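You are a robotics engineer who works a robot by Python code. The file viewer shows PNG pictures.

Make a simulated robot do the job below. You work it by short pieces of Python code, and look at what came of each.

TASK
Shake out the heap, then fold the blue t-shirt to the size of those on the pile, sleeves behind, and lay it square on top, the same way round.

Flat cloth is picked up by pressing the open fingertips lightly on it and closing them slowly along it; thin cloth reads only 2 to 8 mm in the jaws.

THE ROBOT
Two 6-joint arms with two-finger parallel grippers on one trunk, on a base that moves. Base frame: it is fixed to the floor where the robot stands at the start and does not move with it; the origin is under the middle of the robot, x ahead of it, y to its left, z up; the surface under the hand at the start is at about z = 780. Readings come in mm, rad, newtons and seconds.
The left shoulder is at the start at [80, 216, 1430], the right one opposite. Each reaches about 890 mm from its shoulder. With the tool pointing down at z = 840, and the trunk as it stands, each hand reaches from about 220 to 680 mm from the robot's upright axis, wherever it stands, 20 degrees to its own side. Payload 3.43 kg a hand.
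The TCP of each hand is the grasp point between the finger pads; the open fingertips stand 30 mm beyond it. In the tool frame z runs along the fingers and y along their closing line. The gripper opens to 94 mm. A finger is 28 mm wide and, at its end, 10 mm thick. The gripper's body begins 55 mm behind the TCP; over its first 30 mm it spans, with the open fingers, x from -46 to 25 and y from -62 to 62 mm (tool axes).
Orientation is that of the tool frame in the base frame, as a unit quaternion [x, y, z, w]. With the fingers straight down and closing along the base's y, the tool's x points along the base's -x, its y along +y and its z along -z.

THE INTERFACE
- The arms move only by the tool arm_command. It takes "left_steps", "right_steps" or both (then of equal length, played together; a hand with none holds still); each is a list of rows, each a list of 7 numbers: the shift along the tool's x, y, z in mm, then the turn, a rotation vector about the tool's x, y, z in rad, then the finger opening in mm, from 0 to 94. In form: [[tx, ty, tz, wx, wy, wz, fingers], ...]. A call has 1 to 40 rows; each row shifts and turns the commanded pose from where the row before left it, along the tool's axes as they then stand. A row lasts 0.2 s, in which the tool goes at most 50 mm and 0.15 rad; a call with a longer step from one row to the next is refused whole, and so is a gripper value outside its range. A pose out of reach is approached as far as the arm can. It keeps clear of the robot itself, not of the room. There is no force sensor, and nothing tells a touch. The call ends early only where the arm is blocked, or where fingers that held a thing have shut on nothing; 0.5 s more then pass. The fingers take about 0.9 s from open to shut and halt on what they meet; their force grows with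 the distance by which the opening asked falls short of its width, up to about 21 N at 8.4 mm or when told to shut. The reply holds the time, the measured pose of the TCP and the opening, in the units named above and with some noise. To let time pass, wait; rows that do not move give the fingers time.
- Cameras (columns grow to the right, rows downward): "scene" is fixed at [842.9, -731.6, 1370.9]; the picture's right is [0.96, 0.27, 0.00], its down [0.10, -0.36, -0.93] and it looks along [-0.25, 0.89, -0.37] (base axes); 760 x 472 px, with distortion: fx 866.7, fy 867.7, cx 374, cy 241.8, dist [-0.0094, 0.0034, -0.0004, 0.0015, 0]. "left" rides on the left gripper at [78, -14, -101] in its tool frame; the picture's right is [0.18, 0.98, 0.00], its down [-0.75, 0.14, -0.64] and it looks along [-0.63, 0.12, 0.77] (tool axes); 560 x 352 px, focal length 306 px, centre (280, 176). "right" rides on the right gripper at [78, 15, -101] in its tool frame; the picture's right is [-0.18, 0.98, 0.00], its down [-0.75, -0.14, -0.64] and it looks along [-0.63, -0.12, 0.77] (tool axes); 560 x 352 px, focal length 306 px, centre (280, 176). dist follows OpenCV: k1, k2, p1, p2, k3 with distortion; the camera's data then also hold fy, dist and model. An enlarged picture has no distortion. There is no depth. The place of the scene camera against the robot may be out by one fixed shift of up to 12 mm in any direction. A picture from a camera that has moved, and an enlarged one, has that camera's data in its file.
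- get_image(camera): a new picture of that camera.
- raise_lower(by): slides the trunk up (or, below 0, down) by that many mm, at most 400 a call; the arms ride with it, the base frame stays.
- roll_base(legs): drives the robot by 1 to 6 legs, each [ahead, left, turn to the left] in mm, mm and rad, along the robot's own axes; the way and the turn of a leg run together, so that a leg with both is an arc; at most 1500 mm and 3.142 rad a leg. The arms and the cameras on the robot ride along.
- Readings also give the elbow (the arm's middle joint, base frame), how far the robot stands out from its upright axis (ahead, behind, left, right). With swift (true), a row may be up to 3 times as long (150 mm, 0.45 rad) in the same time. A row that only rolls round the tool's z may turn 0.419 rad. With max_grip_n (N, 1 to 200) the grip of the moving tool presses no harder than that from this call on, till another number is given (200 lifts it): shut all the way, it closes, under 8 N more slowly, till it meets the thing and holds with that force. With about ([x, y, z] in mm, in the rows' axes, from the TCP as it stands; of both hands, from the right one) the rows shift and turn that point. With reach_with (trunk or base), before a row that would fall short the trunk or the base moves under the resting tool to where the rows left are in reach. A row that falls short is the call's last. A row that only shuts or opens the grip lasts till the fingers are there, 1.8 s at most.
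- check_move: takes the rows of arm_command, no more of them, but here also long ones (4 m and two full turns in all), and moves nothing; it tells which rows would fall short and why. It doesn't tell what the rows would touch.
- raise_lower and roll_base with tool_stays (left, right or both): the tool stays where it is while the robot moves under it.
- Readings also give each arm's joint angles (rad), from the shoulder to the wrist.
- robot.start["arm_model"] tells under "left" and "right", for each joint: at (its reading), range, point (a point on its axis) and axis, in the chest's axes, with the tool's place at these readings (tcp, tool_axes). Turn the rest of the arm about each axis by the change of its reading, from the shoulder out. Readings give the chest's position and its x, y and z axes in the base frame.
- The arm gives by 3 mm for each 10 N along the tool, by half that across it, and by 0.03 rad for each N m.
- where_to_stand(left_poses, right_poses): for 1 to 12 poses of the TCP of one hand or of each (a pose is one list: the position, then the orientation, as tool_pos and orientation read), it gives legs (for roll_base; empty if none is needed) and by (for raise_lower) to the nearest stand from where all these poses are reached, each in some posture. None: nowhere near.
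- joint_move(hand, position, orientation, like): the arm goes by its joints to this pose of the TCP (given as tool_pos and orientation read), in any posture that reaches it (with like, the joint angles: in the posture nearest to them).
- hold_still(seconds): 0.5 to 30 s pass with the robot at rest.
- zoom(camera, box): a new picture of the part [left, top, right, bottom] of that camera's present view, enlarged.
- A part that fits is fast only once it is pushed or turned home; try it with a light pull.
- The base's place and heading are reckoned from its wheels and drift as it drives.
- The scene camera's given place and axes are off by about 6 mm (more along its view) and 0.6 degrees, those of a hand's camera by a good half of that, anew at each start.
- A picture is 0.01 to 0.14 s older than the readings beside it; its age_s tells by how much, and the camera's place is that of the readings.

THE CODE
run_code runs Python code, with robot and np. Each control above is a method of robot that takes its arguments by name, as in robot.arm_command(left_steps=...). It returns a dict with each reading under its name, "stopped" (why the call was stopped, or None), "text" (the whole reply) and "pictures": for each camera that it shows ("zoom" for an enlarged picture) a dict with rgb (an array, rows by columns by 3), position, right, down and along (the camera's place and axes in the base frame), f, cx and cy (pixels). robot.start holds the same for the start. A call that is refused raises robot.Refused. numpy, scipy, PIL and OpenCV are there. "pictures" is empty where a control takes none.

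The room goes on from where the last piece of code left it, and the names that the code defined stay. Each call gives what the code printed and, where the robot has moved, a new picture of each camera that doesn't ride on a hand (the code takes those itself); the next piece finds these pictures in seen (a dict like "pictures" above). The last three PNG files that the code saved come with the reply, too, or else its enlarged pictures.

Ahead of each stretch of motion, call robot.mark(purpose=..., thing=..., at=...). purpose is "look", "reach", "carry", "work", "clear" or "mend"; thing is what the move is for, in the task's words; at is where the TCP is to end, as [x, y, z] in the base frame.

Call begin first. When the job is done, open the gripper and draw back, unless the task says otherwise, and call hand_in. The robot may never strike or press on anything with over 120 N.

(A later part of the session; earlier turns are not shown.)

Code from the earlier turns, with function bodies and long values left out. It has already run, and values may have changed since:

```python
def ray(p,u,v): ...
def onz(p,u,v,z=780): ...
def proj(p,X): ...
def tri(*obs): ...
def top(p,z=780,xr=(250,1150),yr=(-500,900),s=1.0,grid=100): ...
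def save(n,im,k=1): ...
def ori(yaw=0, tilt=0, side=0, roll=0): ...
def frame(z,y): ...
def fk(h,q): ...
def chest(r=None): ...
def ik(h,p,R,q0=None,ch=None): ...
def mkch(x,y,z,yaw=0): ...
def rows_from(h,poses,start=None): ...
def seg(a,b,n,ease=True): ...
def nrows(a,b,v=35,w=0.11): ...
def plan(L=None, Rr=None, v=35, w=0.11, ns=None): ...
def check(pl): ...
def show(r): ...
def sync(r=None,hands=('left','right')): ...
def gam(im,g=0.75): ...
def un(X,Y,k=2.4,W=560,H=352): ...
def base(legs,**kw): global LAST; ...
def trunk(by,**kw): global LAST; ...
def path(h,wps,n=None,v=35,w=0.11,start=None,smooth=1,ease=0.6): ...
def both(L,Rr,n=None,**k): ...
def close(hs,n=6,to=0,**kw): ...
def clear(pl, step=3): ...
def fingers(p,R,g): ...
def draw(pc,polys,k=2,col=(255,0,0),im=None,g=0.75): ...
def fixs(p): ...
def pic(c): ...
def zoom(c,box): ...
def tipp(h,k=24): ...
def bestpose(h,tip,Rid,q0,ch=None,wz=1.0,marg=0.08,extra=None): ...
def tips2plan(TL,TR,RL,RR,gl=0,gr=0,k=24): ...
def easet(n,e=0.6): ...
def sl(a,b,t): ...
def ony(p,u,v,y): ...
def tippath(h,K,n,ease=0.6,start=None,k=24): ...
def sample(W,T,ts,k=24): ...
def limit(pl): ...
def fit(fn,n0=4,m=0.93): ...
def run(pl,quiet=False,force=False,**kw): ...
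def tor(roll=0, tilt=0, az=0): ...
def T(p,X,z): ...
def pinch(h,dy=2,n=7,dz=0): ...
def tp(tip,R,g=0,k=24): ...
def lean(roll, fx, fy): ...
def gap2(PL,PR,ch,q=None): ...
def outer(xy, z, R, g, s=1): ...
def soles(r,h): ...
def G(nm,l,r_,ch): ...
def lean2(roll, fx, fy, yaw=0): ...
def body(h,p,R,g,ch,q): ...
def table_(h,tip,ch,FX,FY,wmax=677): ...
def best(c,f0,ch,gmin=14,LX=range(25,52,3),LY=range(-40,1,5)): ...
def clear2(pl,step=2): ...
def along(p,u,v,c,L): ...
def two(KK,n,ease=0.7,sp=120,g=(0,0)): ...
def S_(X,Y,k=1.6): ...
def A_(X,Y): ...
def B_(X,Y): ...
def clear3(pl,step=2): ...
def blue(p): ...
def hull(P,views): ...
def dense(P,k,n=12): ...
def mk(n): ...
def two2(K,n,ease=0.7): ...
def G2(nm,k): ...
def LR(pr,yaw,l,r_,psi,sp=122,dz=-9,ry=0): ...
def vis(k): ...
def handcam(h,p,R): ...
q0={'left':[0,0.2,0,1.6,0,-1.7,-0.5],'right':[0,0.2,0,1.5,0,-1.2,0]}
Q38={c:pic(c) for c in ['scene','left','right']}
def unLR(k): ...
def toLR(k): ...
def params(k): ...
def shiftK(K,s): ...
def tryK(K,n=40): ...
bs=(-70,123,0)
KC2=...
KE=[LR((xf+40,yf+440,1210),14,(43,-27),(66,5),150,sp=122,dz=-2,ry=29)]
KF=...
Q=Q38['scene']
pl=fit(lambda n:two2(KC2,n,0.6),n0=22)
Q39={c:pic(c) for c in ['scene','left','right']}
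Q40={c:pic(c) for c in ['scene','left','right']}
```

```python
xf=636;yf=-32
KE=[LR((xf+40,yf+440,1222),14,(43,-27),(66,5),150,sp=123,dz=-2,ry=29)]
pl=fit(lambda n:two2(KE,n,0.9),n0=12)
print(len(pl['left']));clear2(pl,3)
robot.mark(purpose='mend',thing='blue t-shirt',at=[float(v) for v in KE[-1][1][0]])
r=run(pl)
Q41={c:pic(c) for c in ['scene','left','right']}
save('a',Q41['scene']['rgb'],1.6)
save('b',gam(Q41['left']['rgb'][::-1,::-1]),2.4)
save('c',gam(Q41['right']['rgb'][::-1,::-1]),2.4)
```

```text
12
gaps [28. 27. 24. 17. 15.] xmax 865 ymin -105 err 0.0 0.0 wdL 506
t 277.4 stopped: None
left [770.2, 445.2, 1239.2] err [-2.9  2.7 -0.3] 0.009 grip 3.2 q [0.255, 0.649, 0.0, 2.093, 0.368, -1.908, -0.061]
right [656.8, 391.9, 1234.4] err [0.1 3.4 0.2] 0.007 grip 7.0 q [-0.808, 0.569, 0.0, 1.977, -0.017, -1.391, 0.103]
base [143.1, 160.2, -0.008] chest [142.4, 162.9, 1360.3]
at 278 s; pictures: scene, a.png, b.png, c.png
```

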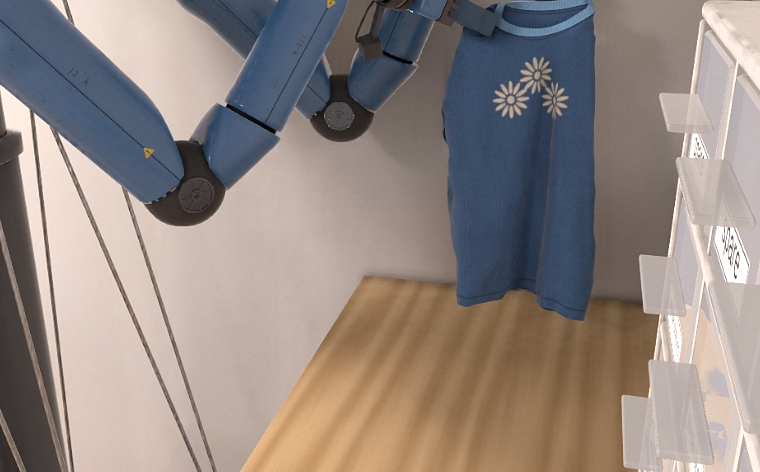

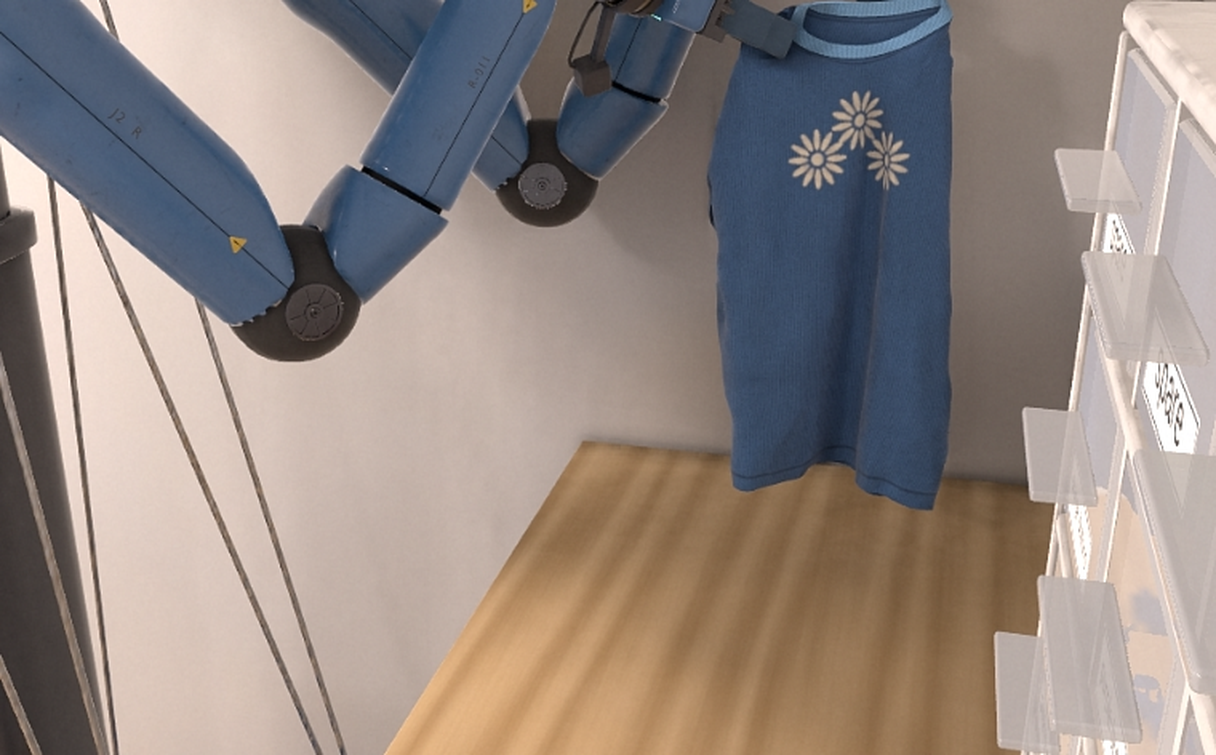

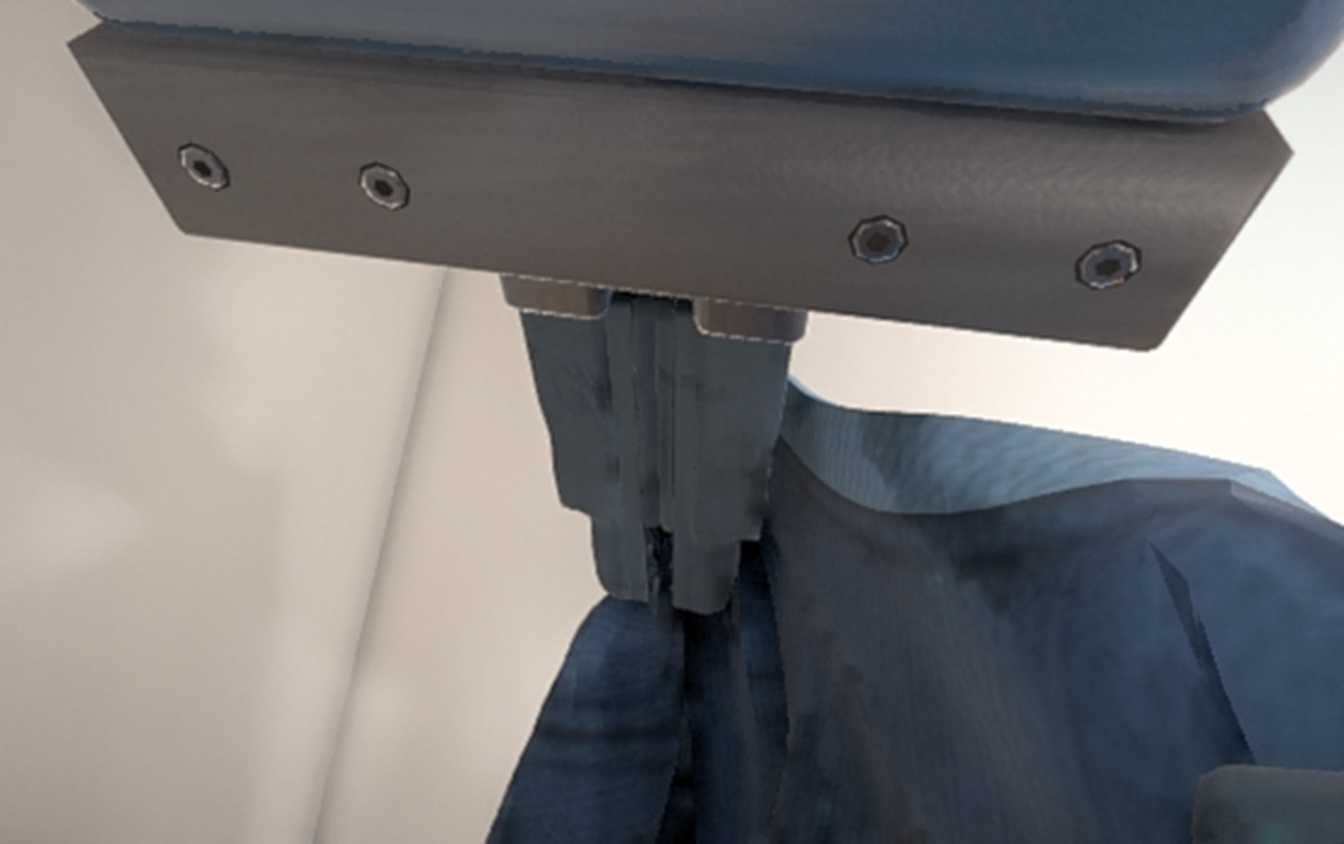

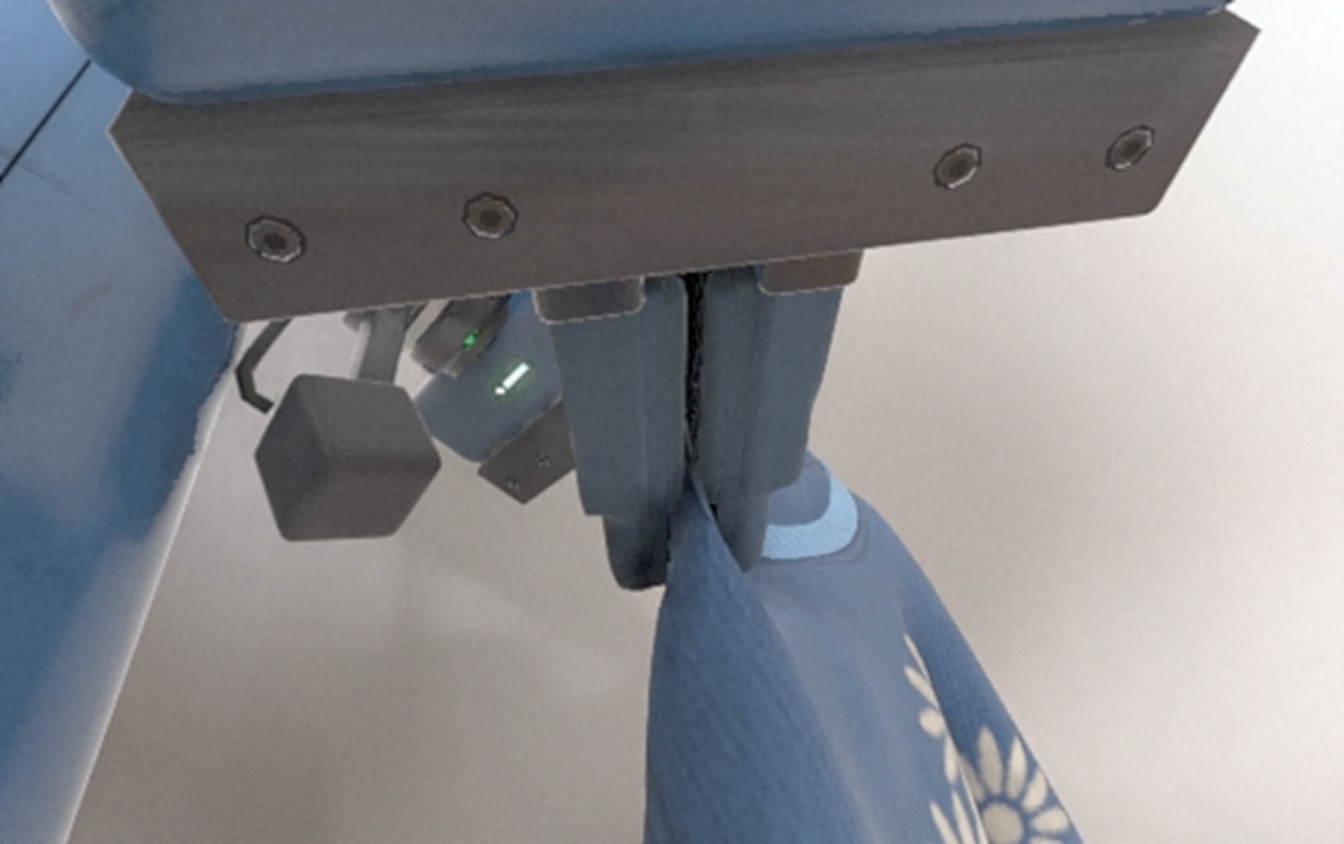

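```python
xf=634;yf=-34
KF=[LR((xf+35,yf+408,1178),11,(41,-26),(64,8),145,sp=124,dz=-2,ry=26),
    LR((xf+24,yf+330,1112),7,(36,-25),(60,12),140,sp=124,dz=-2,ry=22),
    LR((xf+12,yf+212,1003),3,(26,-18),(50,25),135,sp=124,dz=-2,ry=14),
    LR((xf+5,yf+95,890),0,(20,-15),(45,34),130,sp=124,dz=-2,ry=6),
    LR((xf+1,yf+12,822),-1,(19,-15),(42,37),125,sp=124,dz=-4,ry=2)]
for k in KF: G2('f',k)
pl=fit(lambda n:two2(KF,n,0.35),n0=26)
print(len(pl['left']));clear2(pl,3)
robot.mark(purpose='mend',thing='blue t-shirt',at=[float(v) for v in KF[-1][1][0]])
r=run(pl)
Q42={c:pic(c) for c in ['scene','left','right']}
save('a',zoom('scene',[300,250,700,472])['rgb'],1.6)
save('b',gam(Q42['left']['rgb'][::-1,::-1]),2.4)
save('c',gam(Q42['right']['rgb'][::-1,::-1]),2.4)
```

```text
f        gap  17 xmax  759 zminL 1025 zminR 1000 yminR -101 err 0.0 0.0 wd 408 416 [ 0.17  0.56  0.    2.09  0.33 -1.86 -0.18] [-0.79  0.44  0.    2.06 -0.07 -1.38  0.2 ]
f        gap  25 xmax  762 zminL 1002 zminR  967 yminR -101 err 0.0 0.0 wd 418 379 [-0.    0.45  0.    2.05  0.27 -1.78 -0.27] [-0.71  0.22  0.    2.19 -0.07 -1.35  0.29]
f        gap  47 xmax  777 zminL  997 zminR  948 yminR -101 err 0.0 0.0 wd 487 369 [-0.29  0.42  0.    1.78  0.11 -1.67 -0.32] [-0.41 -0.07  0.    2.23  0.2  -1.22  0.34]
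f        gap  58 xmax  786 zminL  953 zminR  899 yminR -102 err 0.0 0.0 wd 588 424 [-0.51  0.51  0.    1.29  0.04 -1.38 -0.31] [-0.02 -0.26  0.    2.03  0.57 -1.    0.05]
f        gap  55 xmax  787 zminL  883 zminR  830 yminR -178 err 0.0 0.0 wd 661 482 [-0.64  0.71  0.    0.74  0.01 -1.03 -0.3 ] [ 0.28 -0.23  0.    1.8   0.81 -1.04 -0.28]
26
gaps [17. 18. 22. 30. 42. 54. 57. 57. 55. 55.] xmax 800 ymin -178 err 0.0 0.0 wdL 661
t 283.9 stopped: None
left [748.6, -15.9, 846.0] err [-0.7  0.8  0.6] 0.003 grip 3.2 q [-0.634, 0.696, 0.0, 0.761, 0.012, -1.037, -0.297]
right [615.2, -34.3, 841.2] err [0.  1.5 1.4] 0.01 grip 7.0 q [0.278, -0.237, 0.0, 1.806, 0.82, -1.033, -0.29]
base [143.1, 160.2, -0.008] chest [142.5, 162.0, 1360.3]
at 284 s; pictures: scene, a.png, b.png, c.png
```

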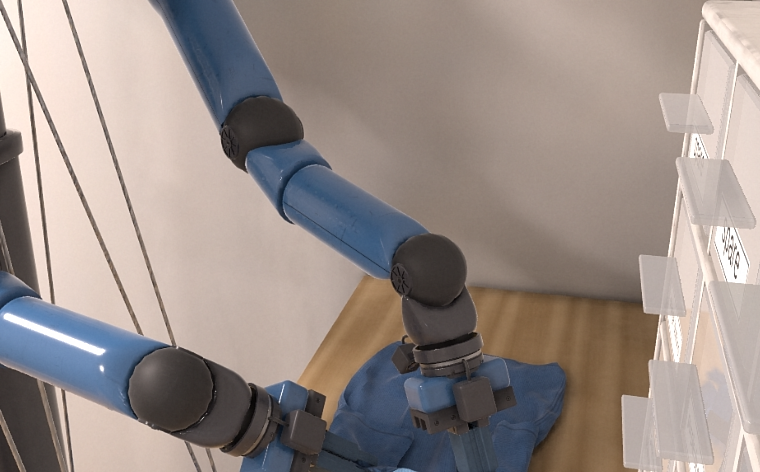

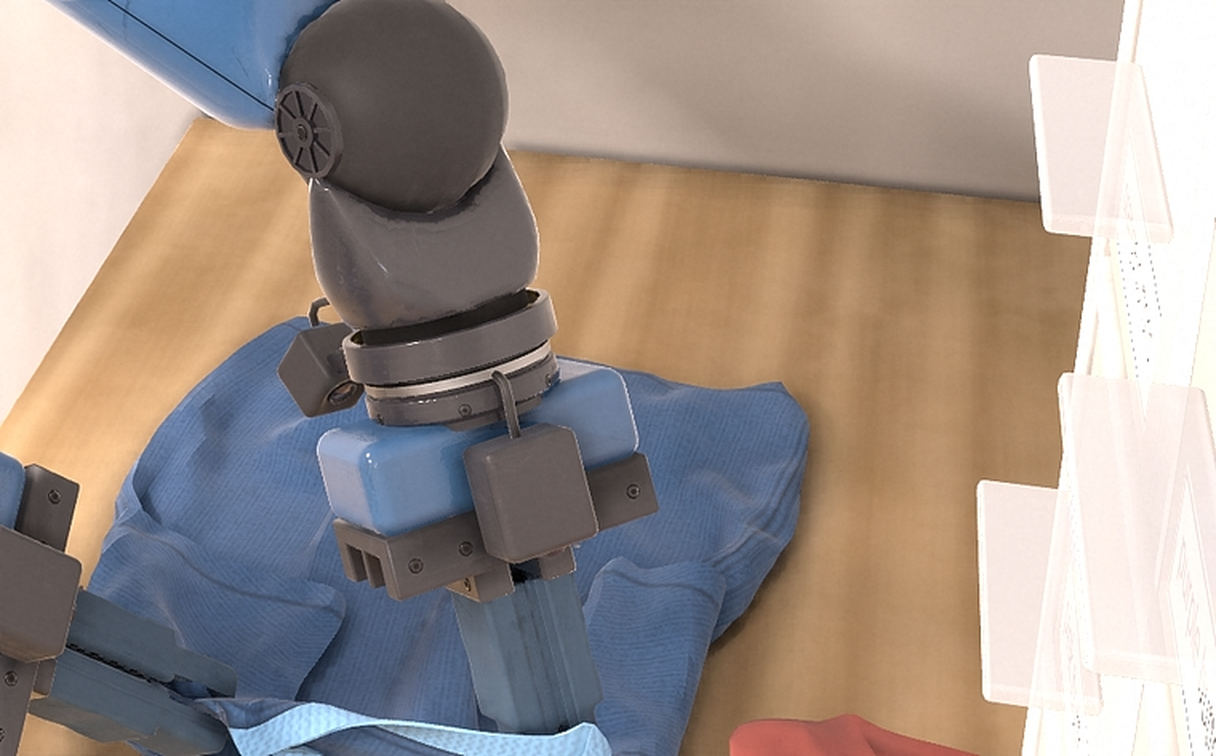

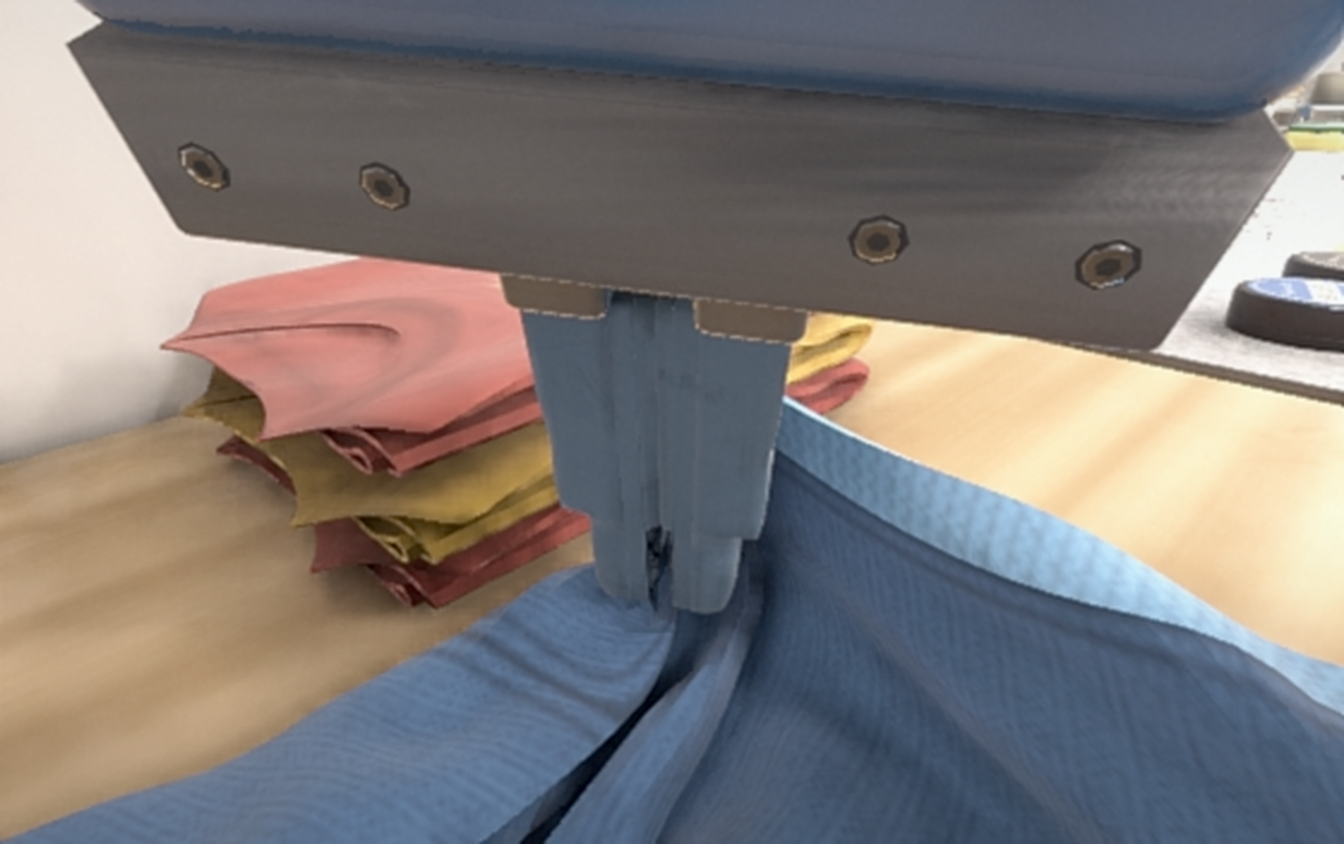

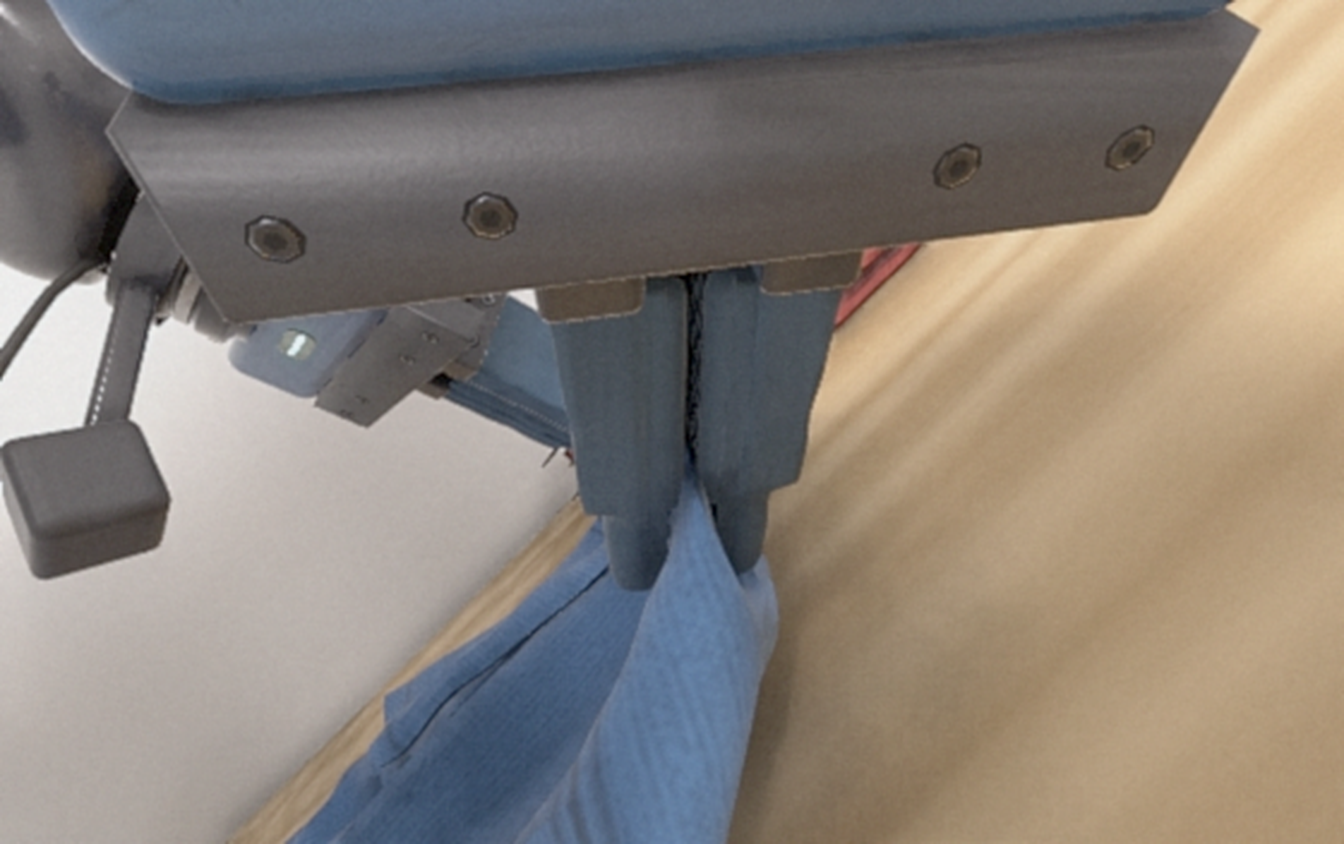

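```python
Z=zoom('scene',[300,250,700,472])
save('a',top(Z,785,(470,950),(-20,480),2.2,50))
Z2=zoom('scene',[310,320,590,472])
save('b',gam(Z2['rgb']),1.8)
```

```text
at 284 s; pictures: a.png, b.png
```

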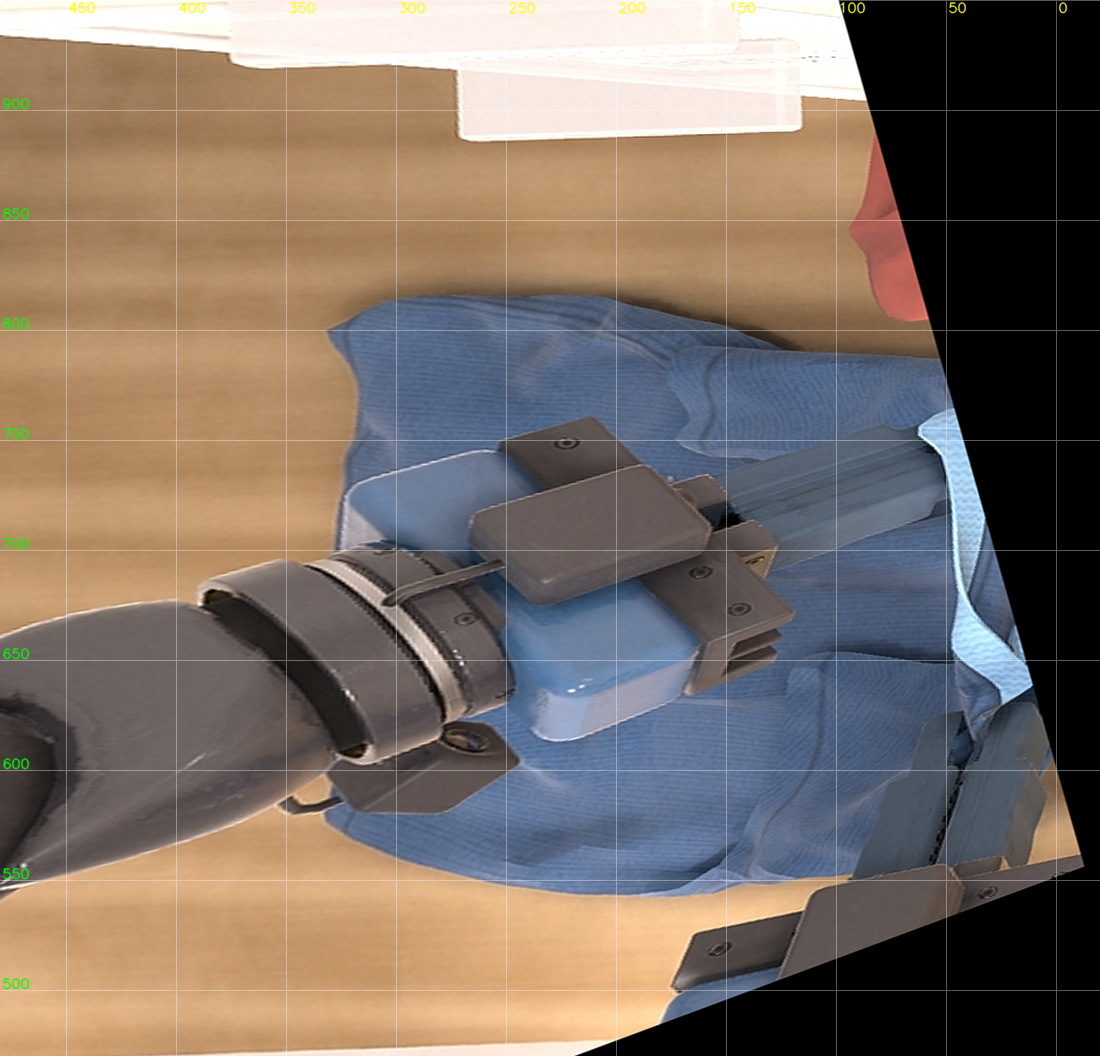

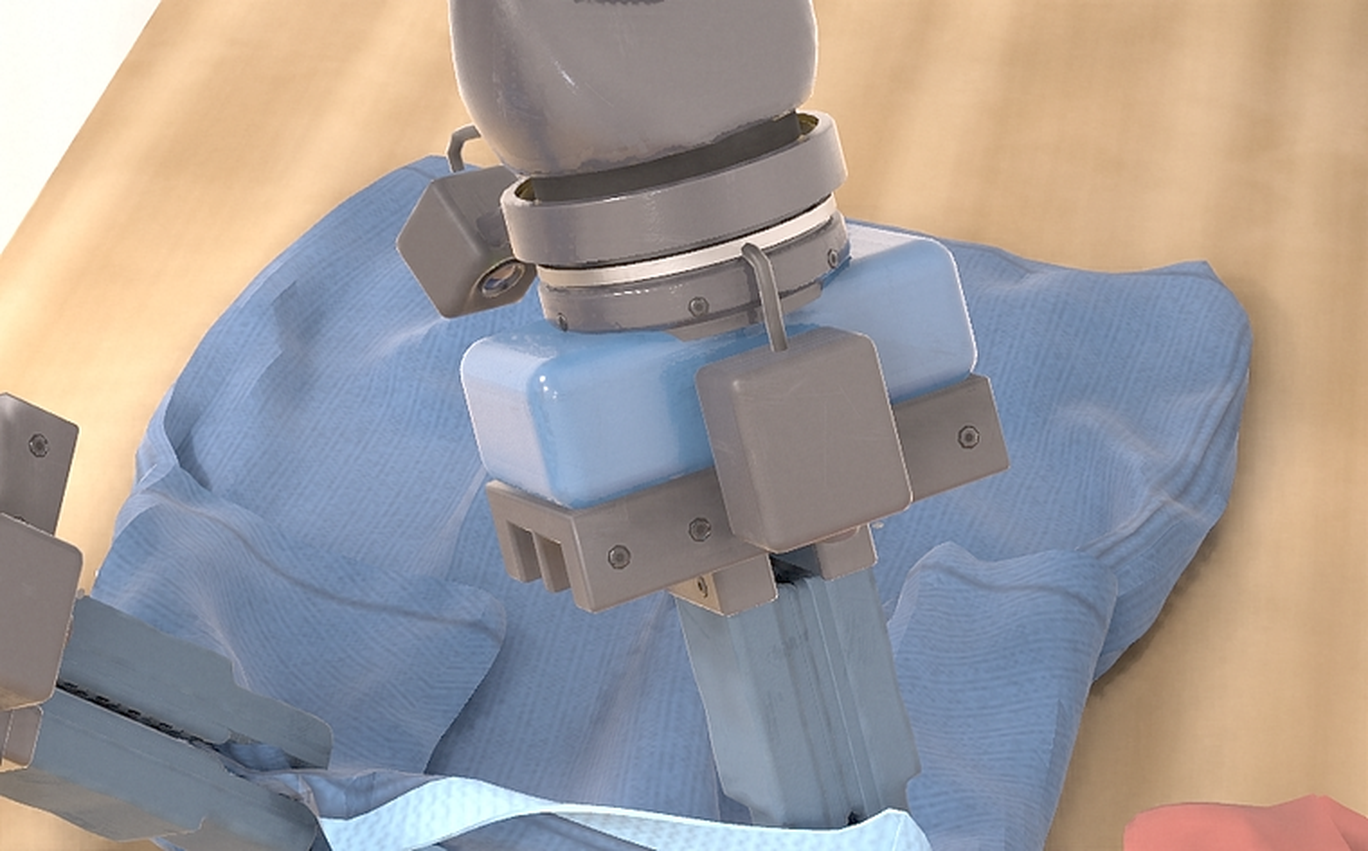

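```python
for uv in [(457,305),(585,320),(520,290)]: print([ony(Q41['scene'],*uv,y).round() for y in (400,430,460)])
KU=[LR((xf+5,yf+95,900),0,(20,-15),(45,34),125,sp=124,dz=-2,ry=6),
    LR((xf+12,yf+212,1020),3,(26,-18),(50,25),125,sp=125,dz=-2,ry=12),
    LR((xf+24,yf+335,1135),6,(36,-25),(60,12),125,sp=125,dz=-2,ry=20),
    LR((xf+36,yf+444,1216),10,(43,-28),(65,6),125,sp=125,dz=-2,ry=28)]
for k in KU: G2('u',k)
pl=fit(lambda n:two2(KU,n,0.7),n0=22)
print(len(pl['left']));clear2(pl,3);check(pl)
A=body('left',*KU[-1][0][:2],8,chest(),q0['left']);print((A[2][:,1]+A[3]).max())
```

```text
[array([648., 400., 819.]), array([643., 430., 804.]), array([638., 460., 789.])]
[array([831., 400., 820.]), array([830., 430., 805.]), array([830., 460., 790.])]
[array([738., 400., 854.]), array([735., 430., 841.]), array([732., 460., 827.])]
u        gap  55 xmax  788 zminL  962 zminR  909 yminR -103 err 0.0 0.0 wd 583 416 [-0.51  0.52  0.    1.32  0.04 -1.41 -0.4 ] [-0.03 -0.25  0.    2.06  0.56 -1.03  0.07]
u        gap  43 xmax  782 zminL 1002 zminR  949 yminR -102 err 0.0 0.0 wd 482 358 [-0.29  0.45  0.    1.8   0.11 -1.71 -0.49] [-0.44 -0.05  0.    2.26  0.14 -1.27  0.4 ]
u        gap  19 xmax  771 zminL 1013 zminR  974 yminR -102 err 0.0 0.0 wd 417 377 [ 0.01  0.5   0.    2.05  0.3  -1.84 -0.53] [-0.75  0.28  0.    2.2  -0.15 -1.43  0.35]
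u        gap  17 xmax  764 zminL 1044 zminR 1025 yminR -102 err 0.0 0.0 wd 412 436 [ 0.27  0.64  0.    2.07  0.44 -1.89 -0.53] [-0.85  0.56  0.    1.98 -0.12 -1.41  0.19]
22
gaps [55. 55. 54. 48. 28. 18. 17. 17. 17.] xmax 802 ymin -171 err 0.0 0.0 wdL 653
22 rows; every row is in reach
531.3111413343224
at 284 s; pictures: scene
```

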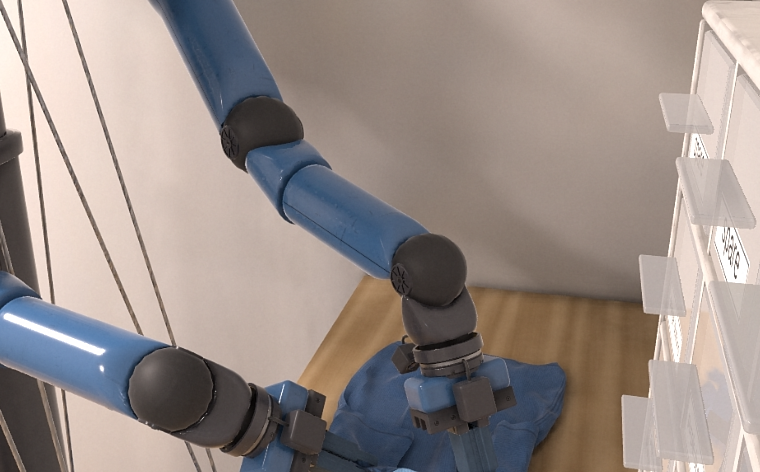

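```python
robot.mark(purpose='mend',thing='blue t-shirt',at=[float(v) for v in KU[-1][1][0]])
r=run(pl)
Q43={c:pic(c) for c in ['scene','left','right']}
Z=zoom('scene',[340,100,700,380])
save('a',gam(Z['rgb']),1.6)
save('b',gam(Q43['left']['rgb'][::-1,::-1]),2.4)
```

```text
t 289.0 stopped: None
left [769.2, 441.7, 1232.6] err [-2.   3.4 -0.8] 0.008 grip 3.2 q [0.278, 0.639, 0.0, 2.077, 0.452, -1.897, -0.532]
right [648.6, 395.5, 1228.9] err [-0.8  3.3  0.3] 0.005 grip 7.0 q [-0.859, 0.562, 0.0, 1.977, -0.134, -1.405, 0.199]
base [143.1, 160.2, -0.008] chest [142.4, 163.0, 1360.3]
at 290 s; pictures: scene, a.png, b.png
```

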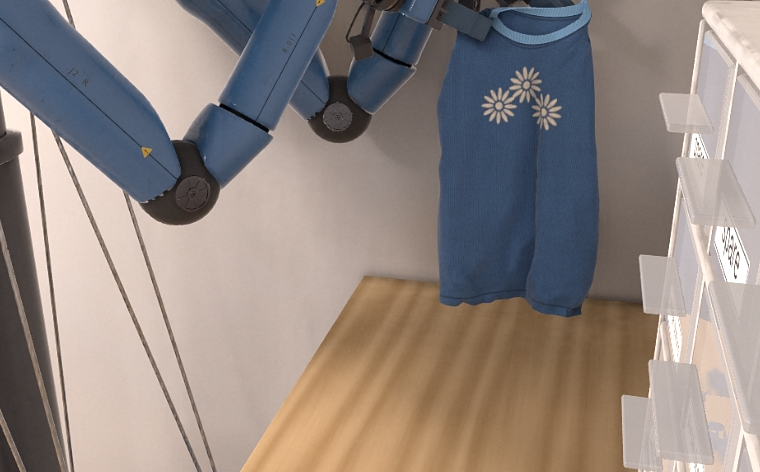

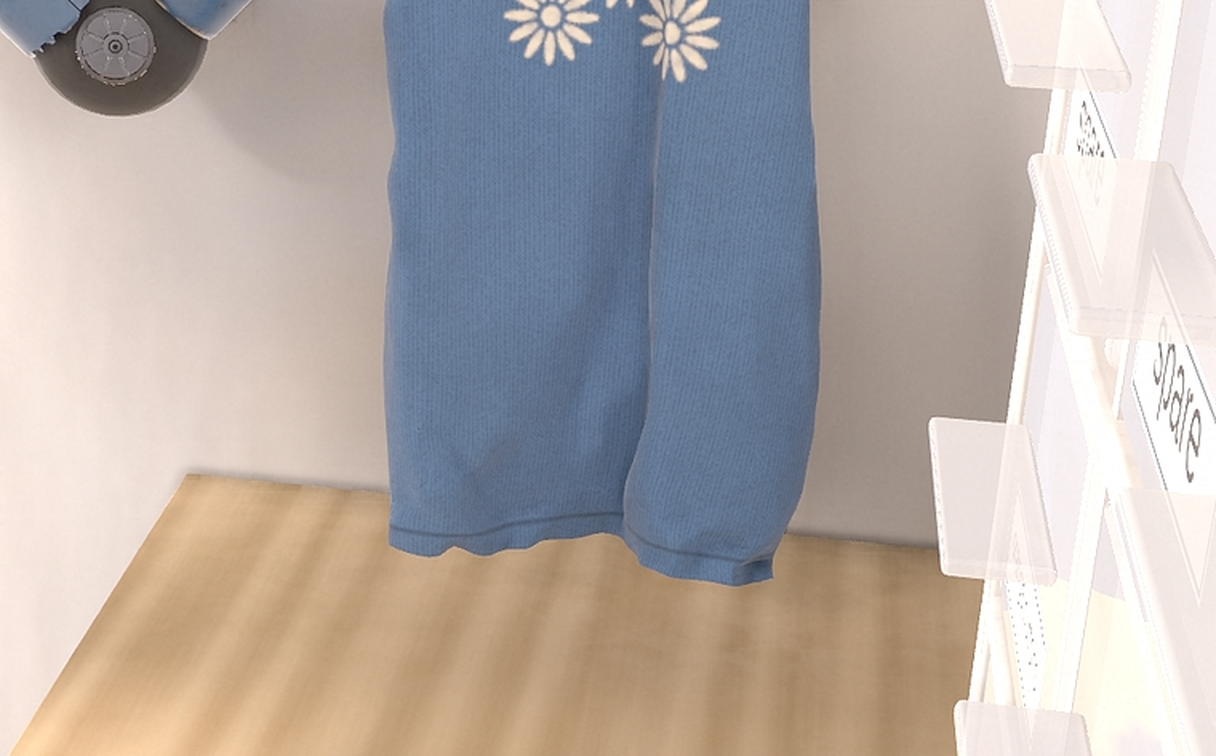

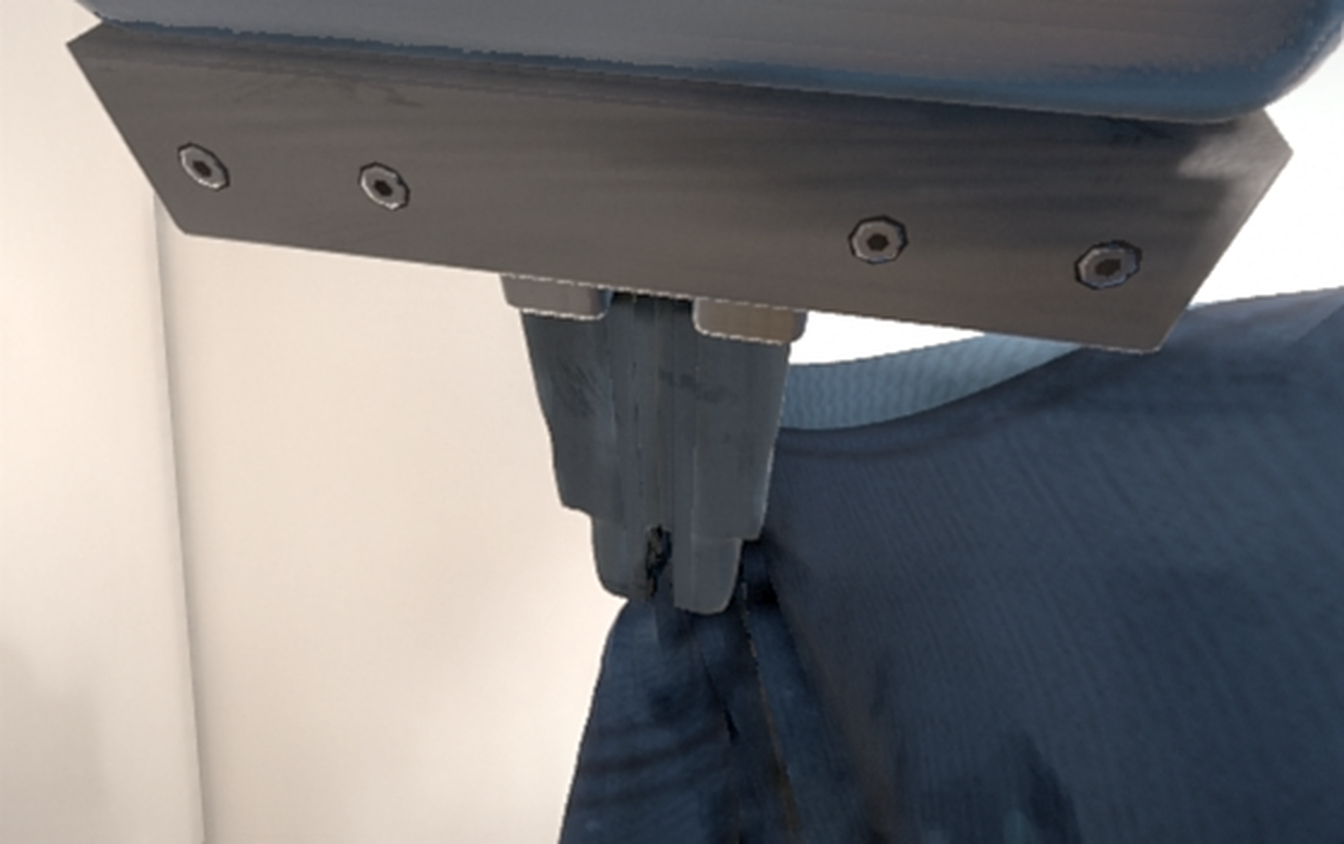

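```python
KG=[LR((xf+35,398,1192),9,(42,-28),(65,7),122,sp=125,dz=-1,ry=27),
    LR((xf+29,345,1178),7,(40,-26),(63,8),120,sp=125,dz=0,ry=24),
    LR((xf+23,295,1158),5,(37,-25),(61,10),120,sp=125,dz=0,ry=21),
    LR((xf+18,245,1118),4,(34,-23),(59,13),120,sp=125,dz=0,ry=18)]
pl=fit(lambda n:two2(KG,n,0.5),n0=12)
print(len(pl['left']));clear2(pl,3)
robot.mark(purpose='mend',thing='blue t-shirt',at=[float(v) for v in KG[-1][1][0]])
r=run(pl)
Z=zoom('scene',[340,150,700,430])
save('a',gam(Z['rgb']),1.6)
```

```text
12
gaps [17. 16. 17. 21. 23.] xmax 802 ymin -101 err 0.0 0.0 wdL 426
t 292.7 stopped: None
left [757.3, 264.3, 1140.4] err [-2.   2.1 -0.5] 0.003 grip 3.1 q [-0.124, 0.496, 0.0, 2.03, 0.218, -1.841, -0.586]
right [628.5, 234.2, 1133.6] err [-1.   2.1  0.5] 0.006 grip 7.0 q [-0.675, 0.168, 0.0, 2.307, -0.134, -1.431, 0.354]
base [143.1, 160.2, -0.008] chest [142.3, 162.4, 1360.3]
at 293 s; pictures: scene, a.png
```

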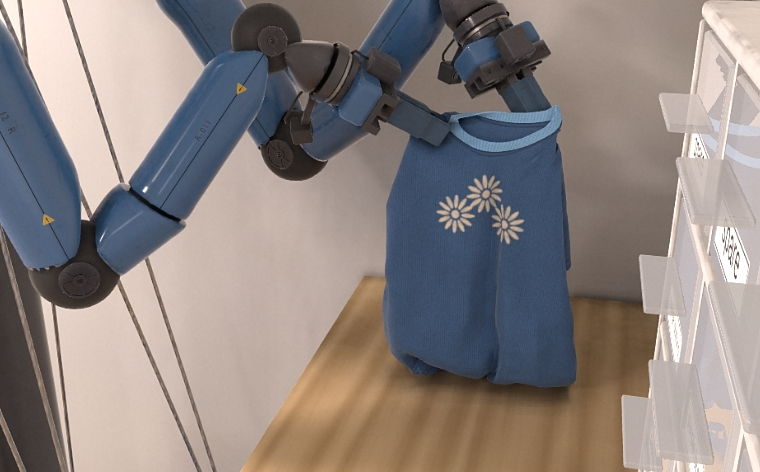

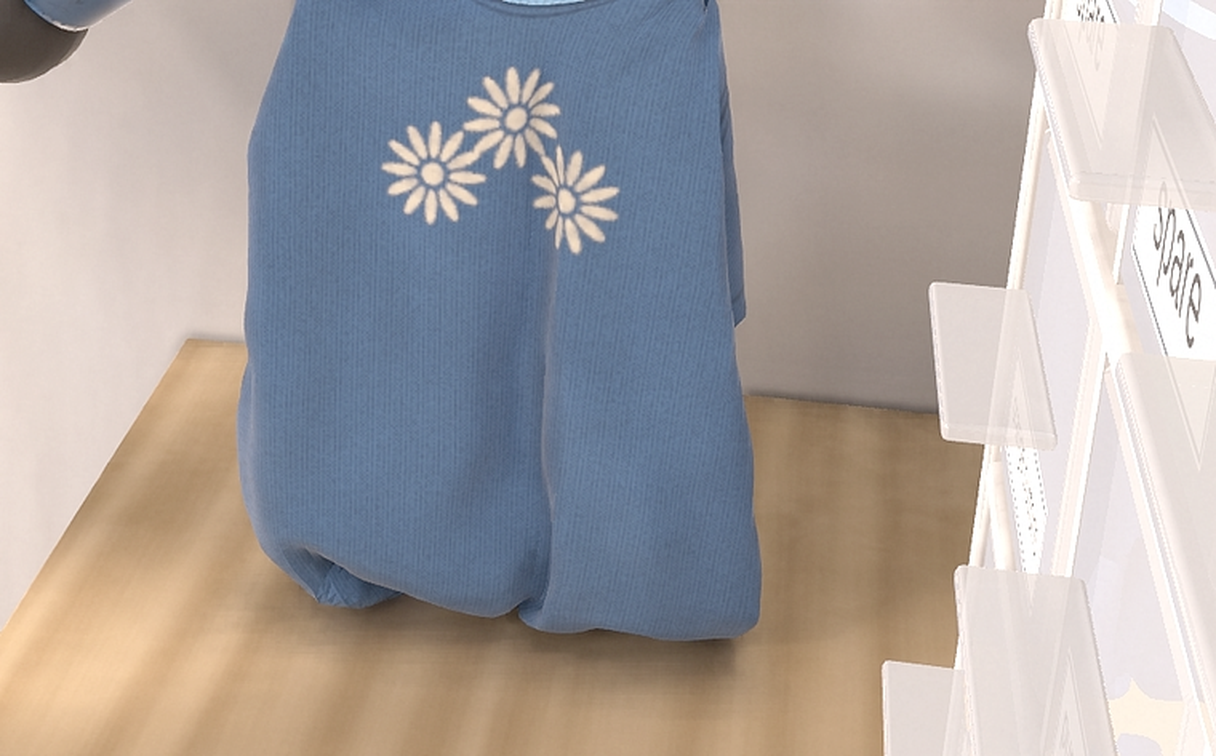

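```python
for uv in [(330,603),(400,595),(540,630),(750,635)]: print(onz(Z,uv[0]/1.6,uv[1]/1.6,783).round())
Z3=zoom('scene',[370,315,500,395])
save('a',gam(Z3['rgb'],0.6),1.6)
Q44={c:pic(c) for c in ['left','right']}
save('b',gam(Q44['left']['rgb'][::-1,::-1],0.6),2.4)
```

```text
[624. 254. 783.]
[655. 271. 783.]
[727. 257. 783.]
[825. 280. 783.]
at 294 s; pictures: a.png, b.png
```

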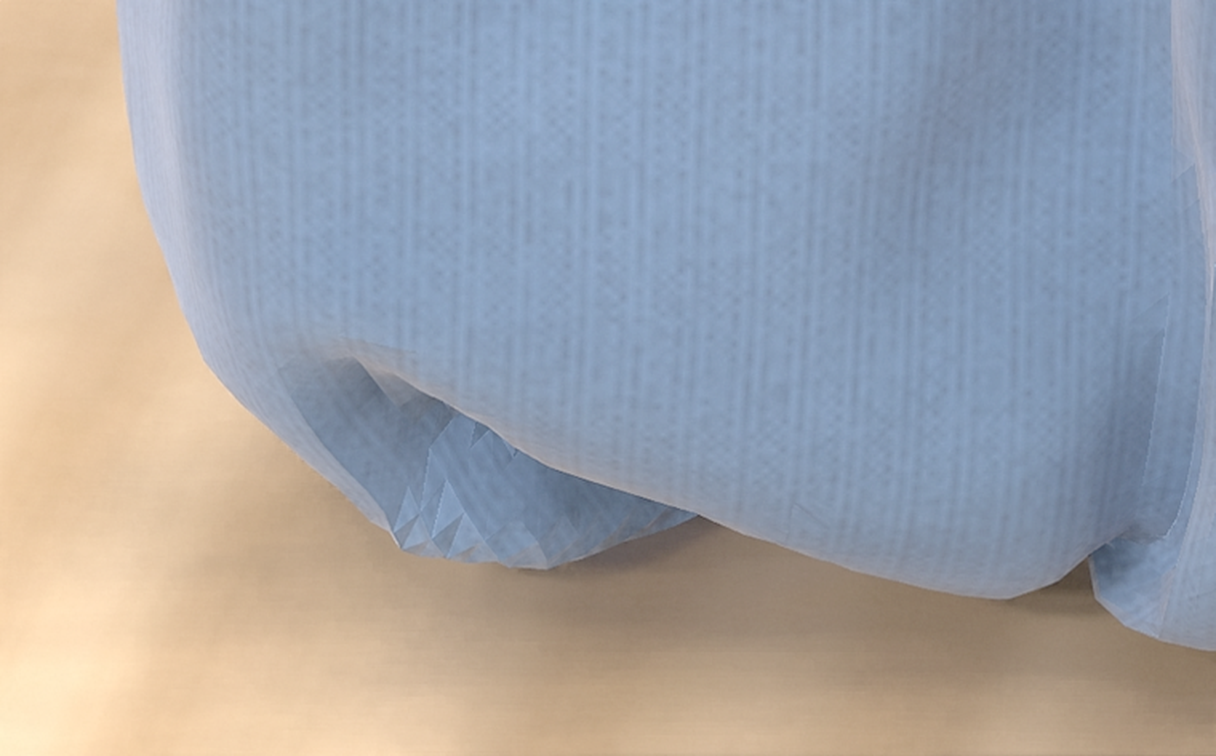

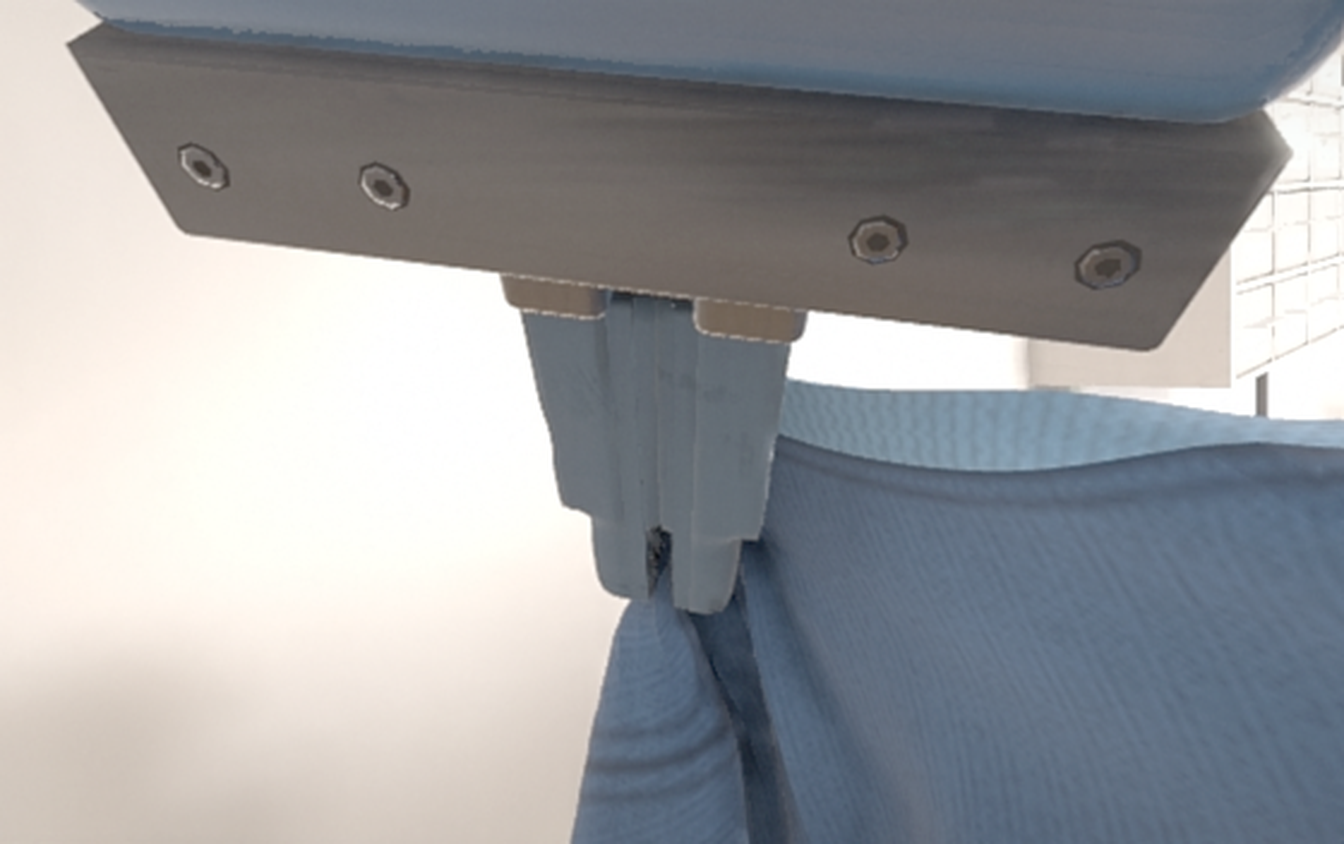

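```python
for yf2,lf in [(-100,(28,-24)),(-90,(26,-22))]:
    KH=[LR((xf+12,130,1012),2,(28,-20),(50,25),122,sp=125,dz=-1,ry=12),
        LR((xf+5,10,905),0,(25,-20),(45,32),128,sp=124,dz=-3,ry=6),
        LR((xf,yf2+25,835),0,lf,(43,35),135,sp=123,dz=-6,ry=2),
        LR((xf,yf2,815),0,lf,(42,37),140,sp=122,dz=-10,ry=2)]
    for k in KH: G2('h',k)
    pl=fit(lambda n:two2(KH,n,0.5),n0=18);check(pl)
```

```text
h        gap  43 xmax  780 zminL 1002 zminR  948 yminR -103 err 0.0 0.0 wd 494 349 [-0.38  0.45  0.    1.75  0.08 -1.61 -0.48] [-0.29 -0.11  0.    2.3   0.25 -1.27  0.29]
h        gap  47 xmax  778 zminL  952 zminR  916 yminR -143 err 0.0 0.0 wd 590 412 [-0.58  0.52  0.    1.28  0.02 -1.25 -0.24] [ 0.15 -0.24  0.    2.07  0.64 -1.15 -0.08]
h        gap  42 xmax  763 zminL  867 zminR  845 yminR -227 err 0.0 0.0 wd 657 479 [-0.71  0.66  0.    0.78 -0.05 -0.81  0.06] [ 0.45 -0.19  0.    1.81  0.84 -1.19 -0.4 ]
h        gap  41 xmax  760 zminL  844 zminR  823 yminR -259 err 0.0 0.0 wd 683 507 [-0.74  0.87  0.    0.3  -0.11 -0.54  0.23] [ 0.54 -0.14  0.    1.69  0.9  -1.24 -0.49]
18 rows; every row is in reach
h        gap  43 xmax  780 zminL 1002 zminR  948 yminR -103 err 0.0 0.0 wd 494 349 [-0.38  0.45  0.    1.75  0.08 -1.61 -0.48] [-0.29 -0.11  0.    2.3   0.25 -1.27  0.29]
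h        gap  47 xmax  778 zminL  952 zminR  916 yminR -143 err 0.0 0.0 wd 590 412 [-0.58  0.52  0.    1.28  0.02 -1.25 -0.24] [ 0.15 -0.24  0.    2.07  0.64 -1.15 -0.08]
h        gap  45 xmax  767 zminL  874 zminR  845 yminR -217 err 0.0 0.0 wd 656 477 [-0.7   0.66  0.    0.79 -0.03 -0.87  0.02] [ 0.42 -0.2   0.    1.82  0.83 -1.16 -0.37]
h        gap  45 xmax  764 zminL  851 zminR  823 yminR -249 err 0.0 0.0 wd 682 504 [-0.73  0.84  0.    0.37 -0.07 -0.63  0.17] [ 0.51 -0.15  0.    1.71  0.89 -1.22 -0.47]
18 rows; every row is in reach
at 294 s; pictures: scene
```

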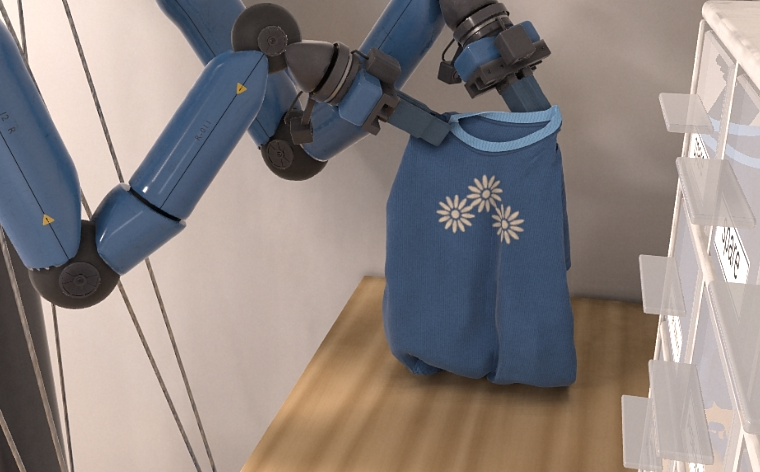

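```python
yf2=-95;lf=(30,-26)
KH=[LR((xf+12,130,1012),2,(29,-21),(50,25),122,sp=125,dz=-1,ry=12),
    LR((xf+5,10,905),0,(28,-23),(45,32),128,sp=124,dz=-3,ry=6),
    LR((xf,yf2+25,838),0,lf,(43,35),135,sp=123,dz=-5,ry=2),
    LR((xf,yf2,820),0,lf,(42,37),138,sp=122,dz=-8,ry=2)]
G2('h',KH[-1])
pl=fit(lambda n:two2(KH,n,0.5),n0=20)
robot.mark(purpose='mend',thing='blue t-shirt',at=[float(v) for v in KH[-1][1][0]])
r=run(pl)
Q45={c:pic(c) for c in ['scene','left','right']}
Z=zoom('scene',[300,300,620,472])
save('a',gam(Z['rgb']),1.8)
save('b',top(Z,785,(470,950),(-20,480),2.2,50))
save('c',gam(Q45['left']['rgb'][::-1,::-1]),2.4)
```

```text
h        gap  38 xmax  757 zminL  844 zminR  828 yminR -254 err 0.0 0.0 wd 673 501 [-0.74  0.73  0.    0.58 -0.1  -0.63  0.2 ] [ 0.52 -0.15  0.    1.72  0.89 -1.24 -0.47]
t 298.1 stopped: None
left [739.9, -82.7, 837.0] err [-1.1  0.9  1.6] 0.009 grip 3.2 q [-0.74, 0.707, 0.0, 0.62, -0.099, -0.644, 0.195]
right [613.4, -107.8, 838.8] err [-1.   1.3  1. ] 0.007 grip 7.0 q [0.522, -0.155, 0.0, 1.726, 0.897, -1.23, -0.473]
base [143.1, 160.1, -0.008] chest [142.1, 162.5, 1360.3]
at 298 s; pictures: scene, a.png, b.png, c.png
```

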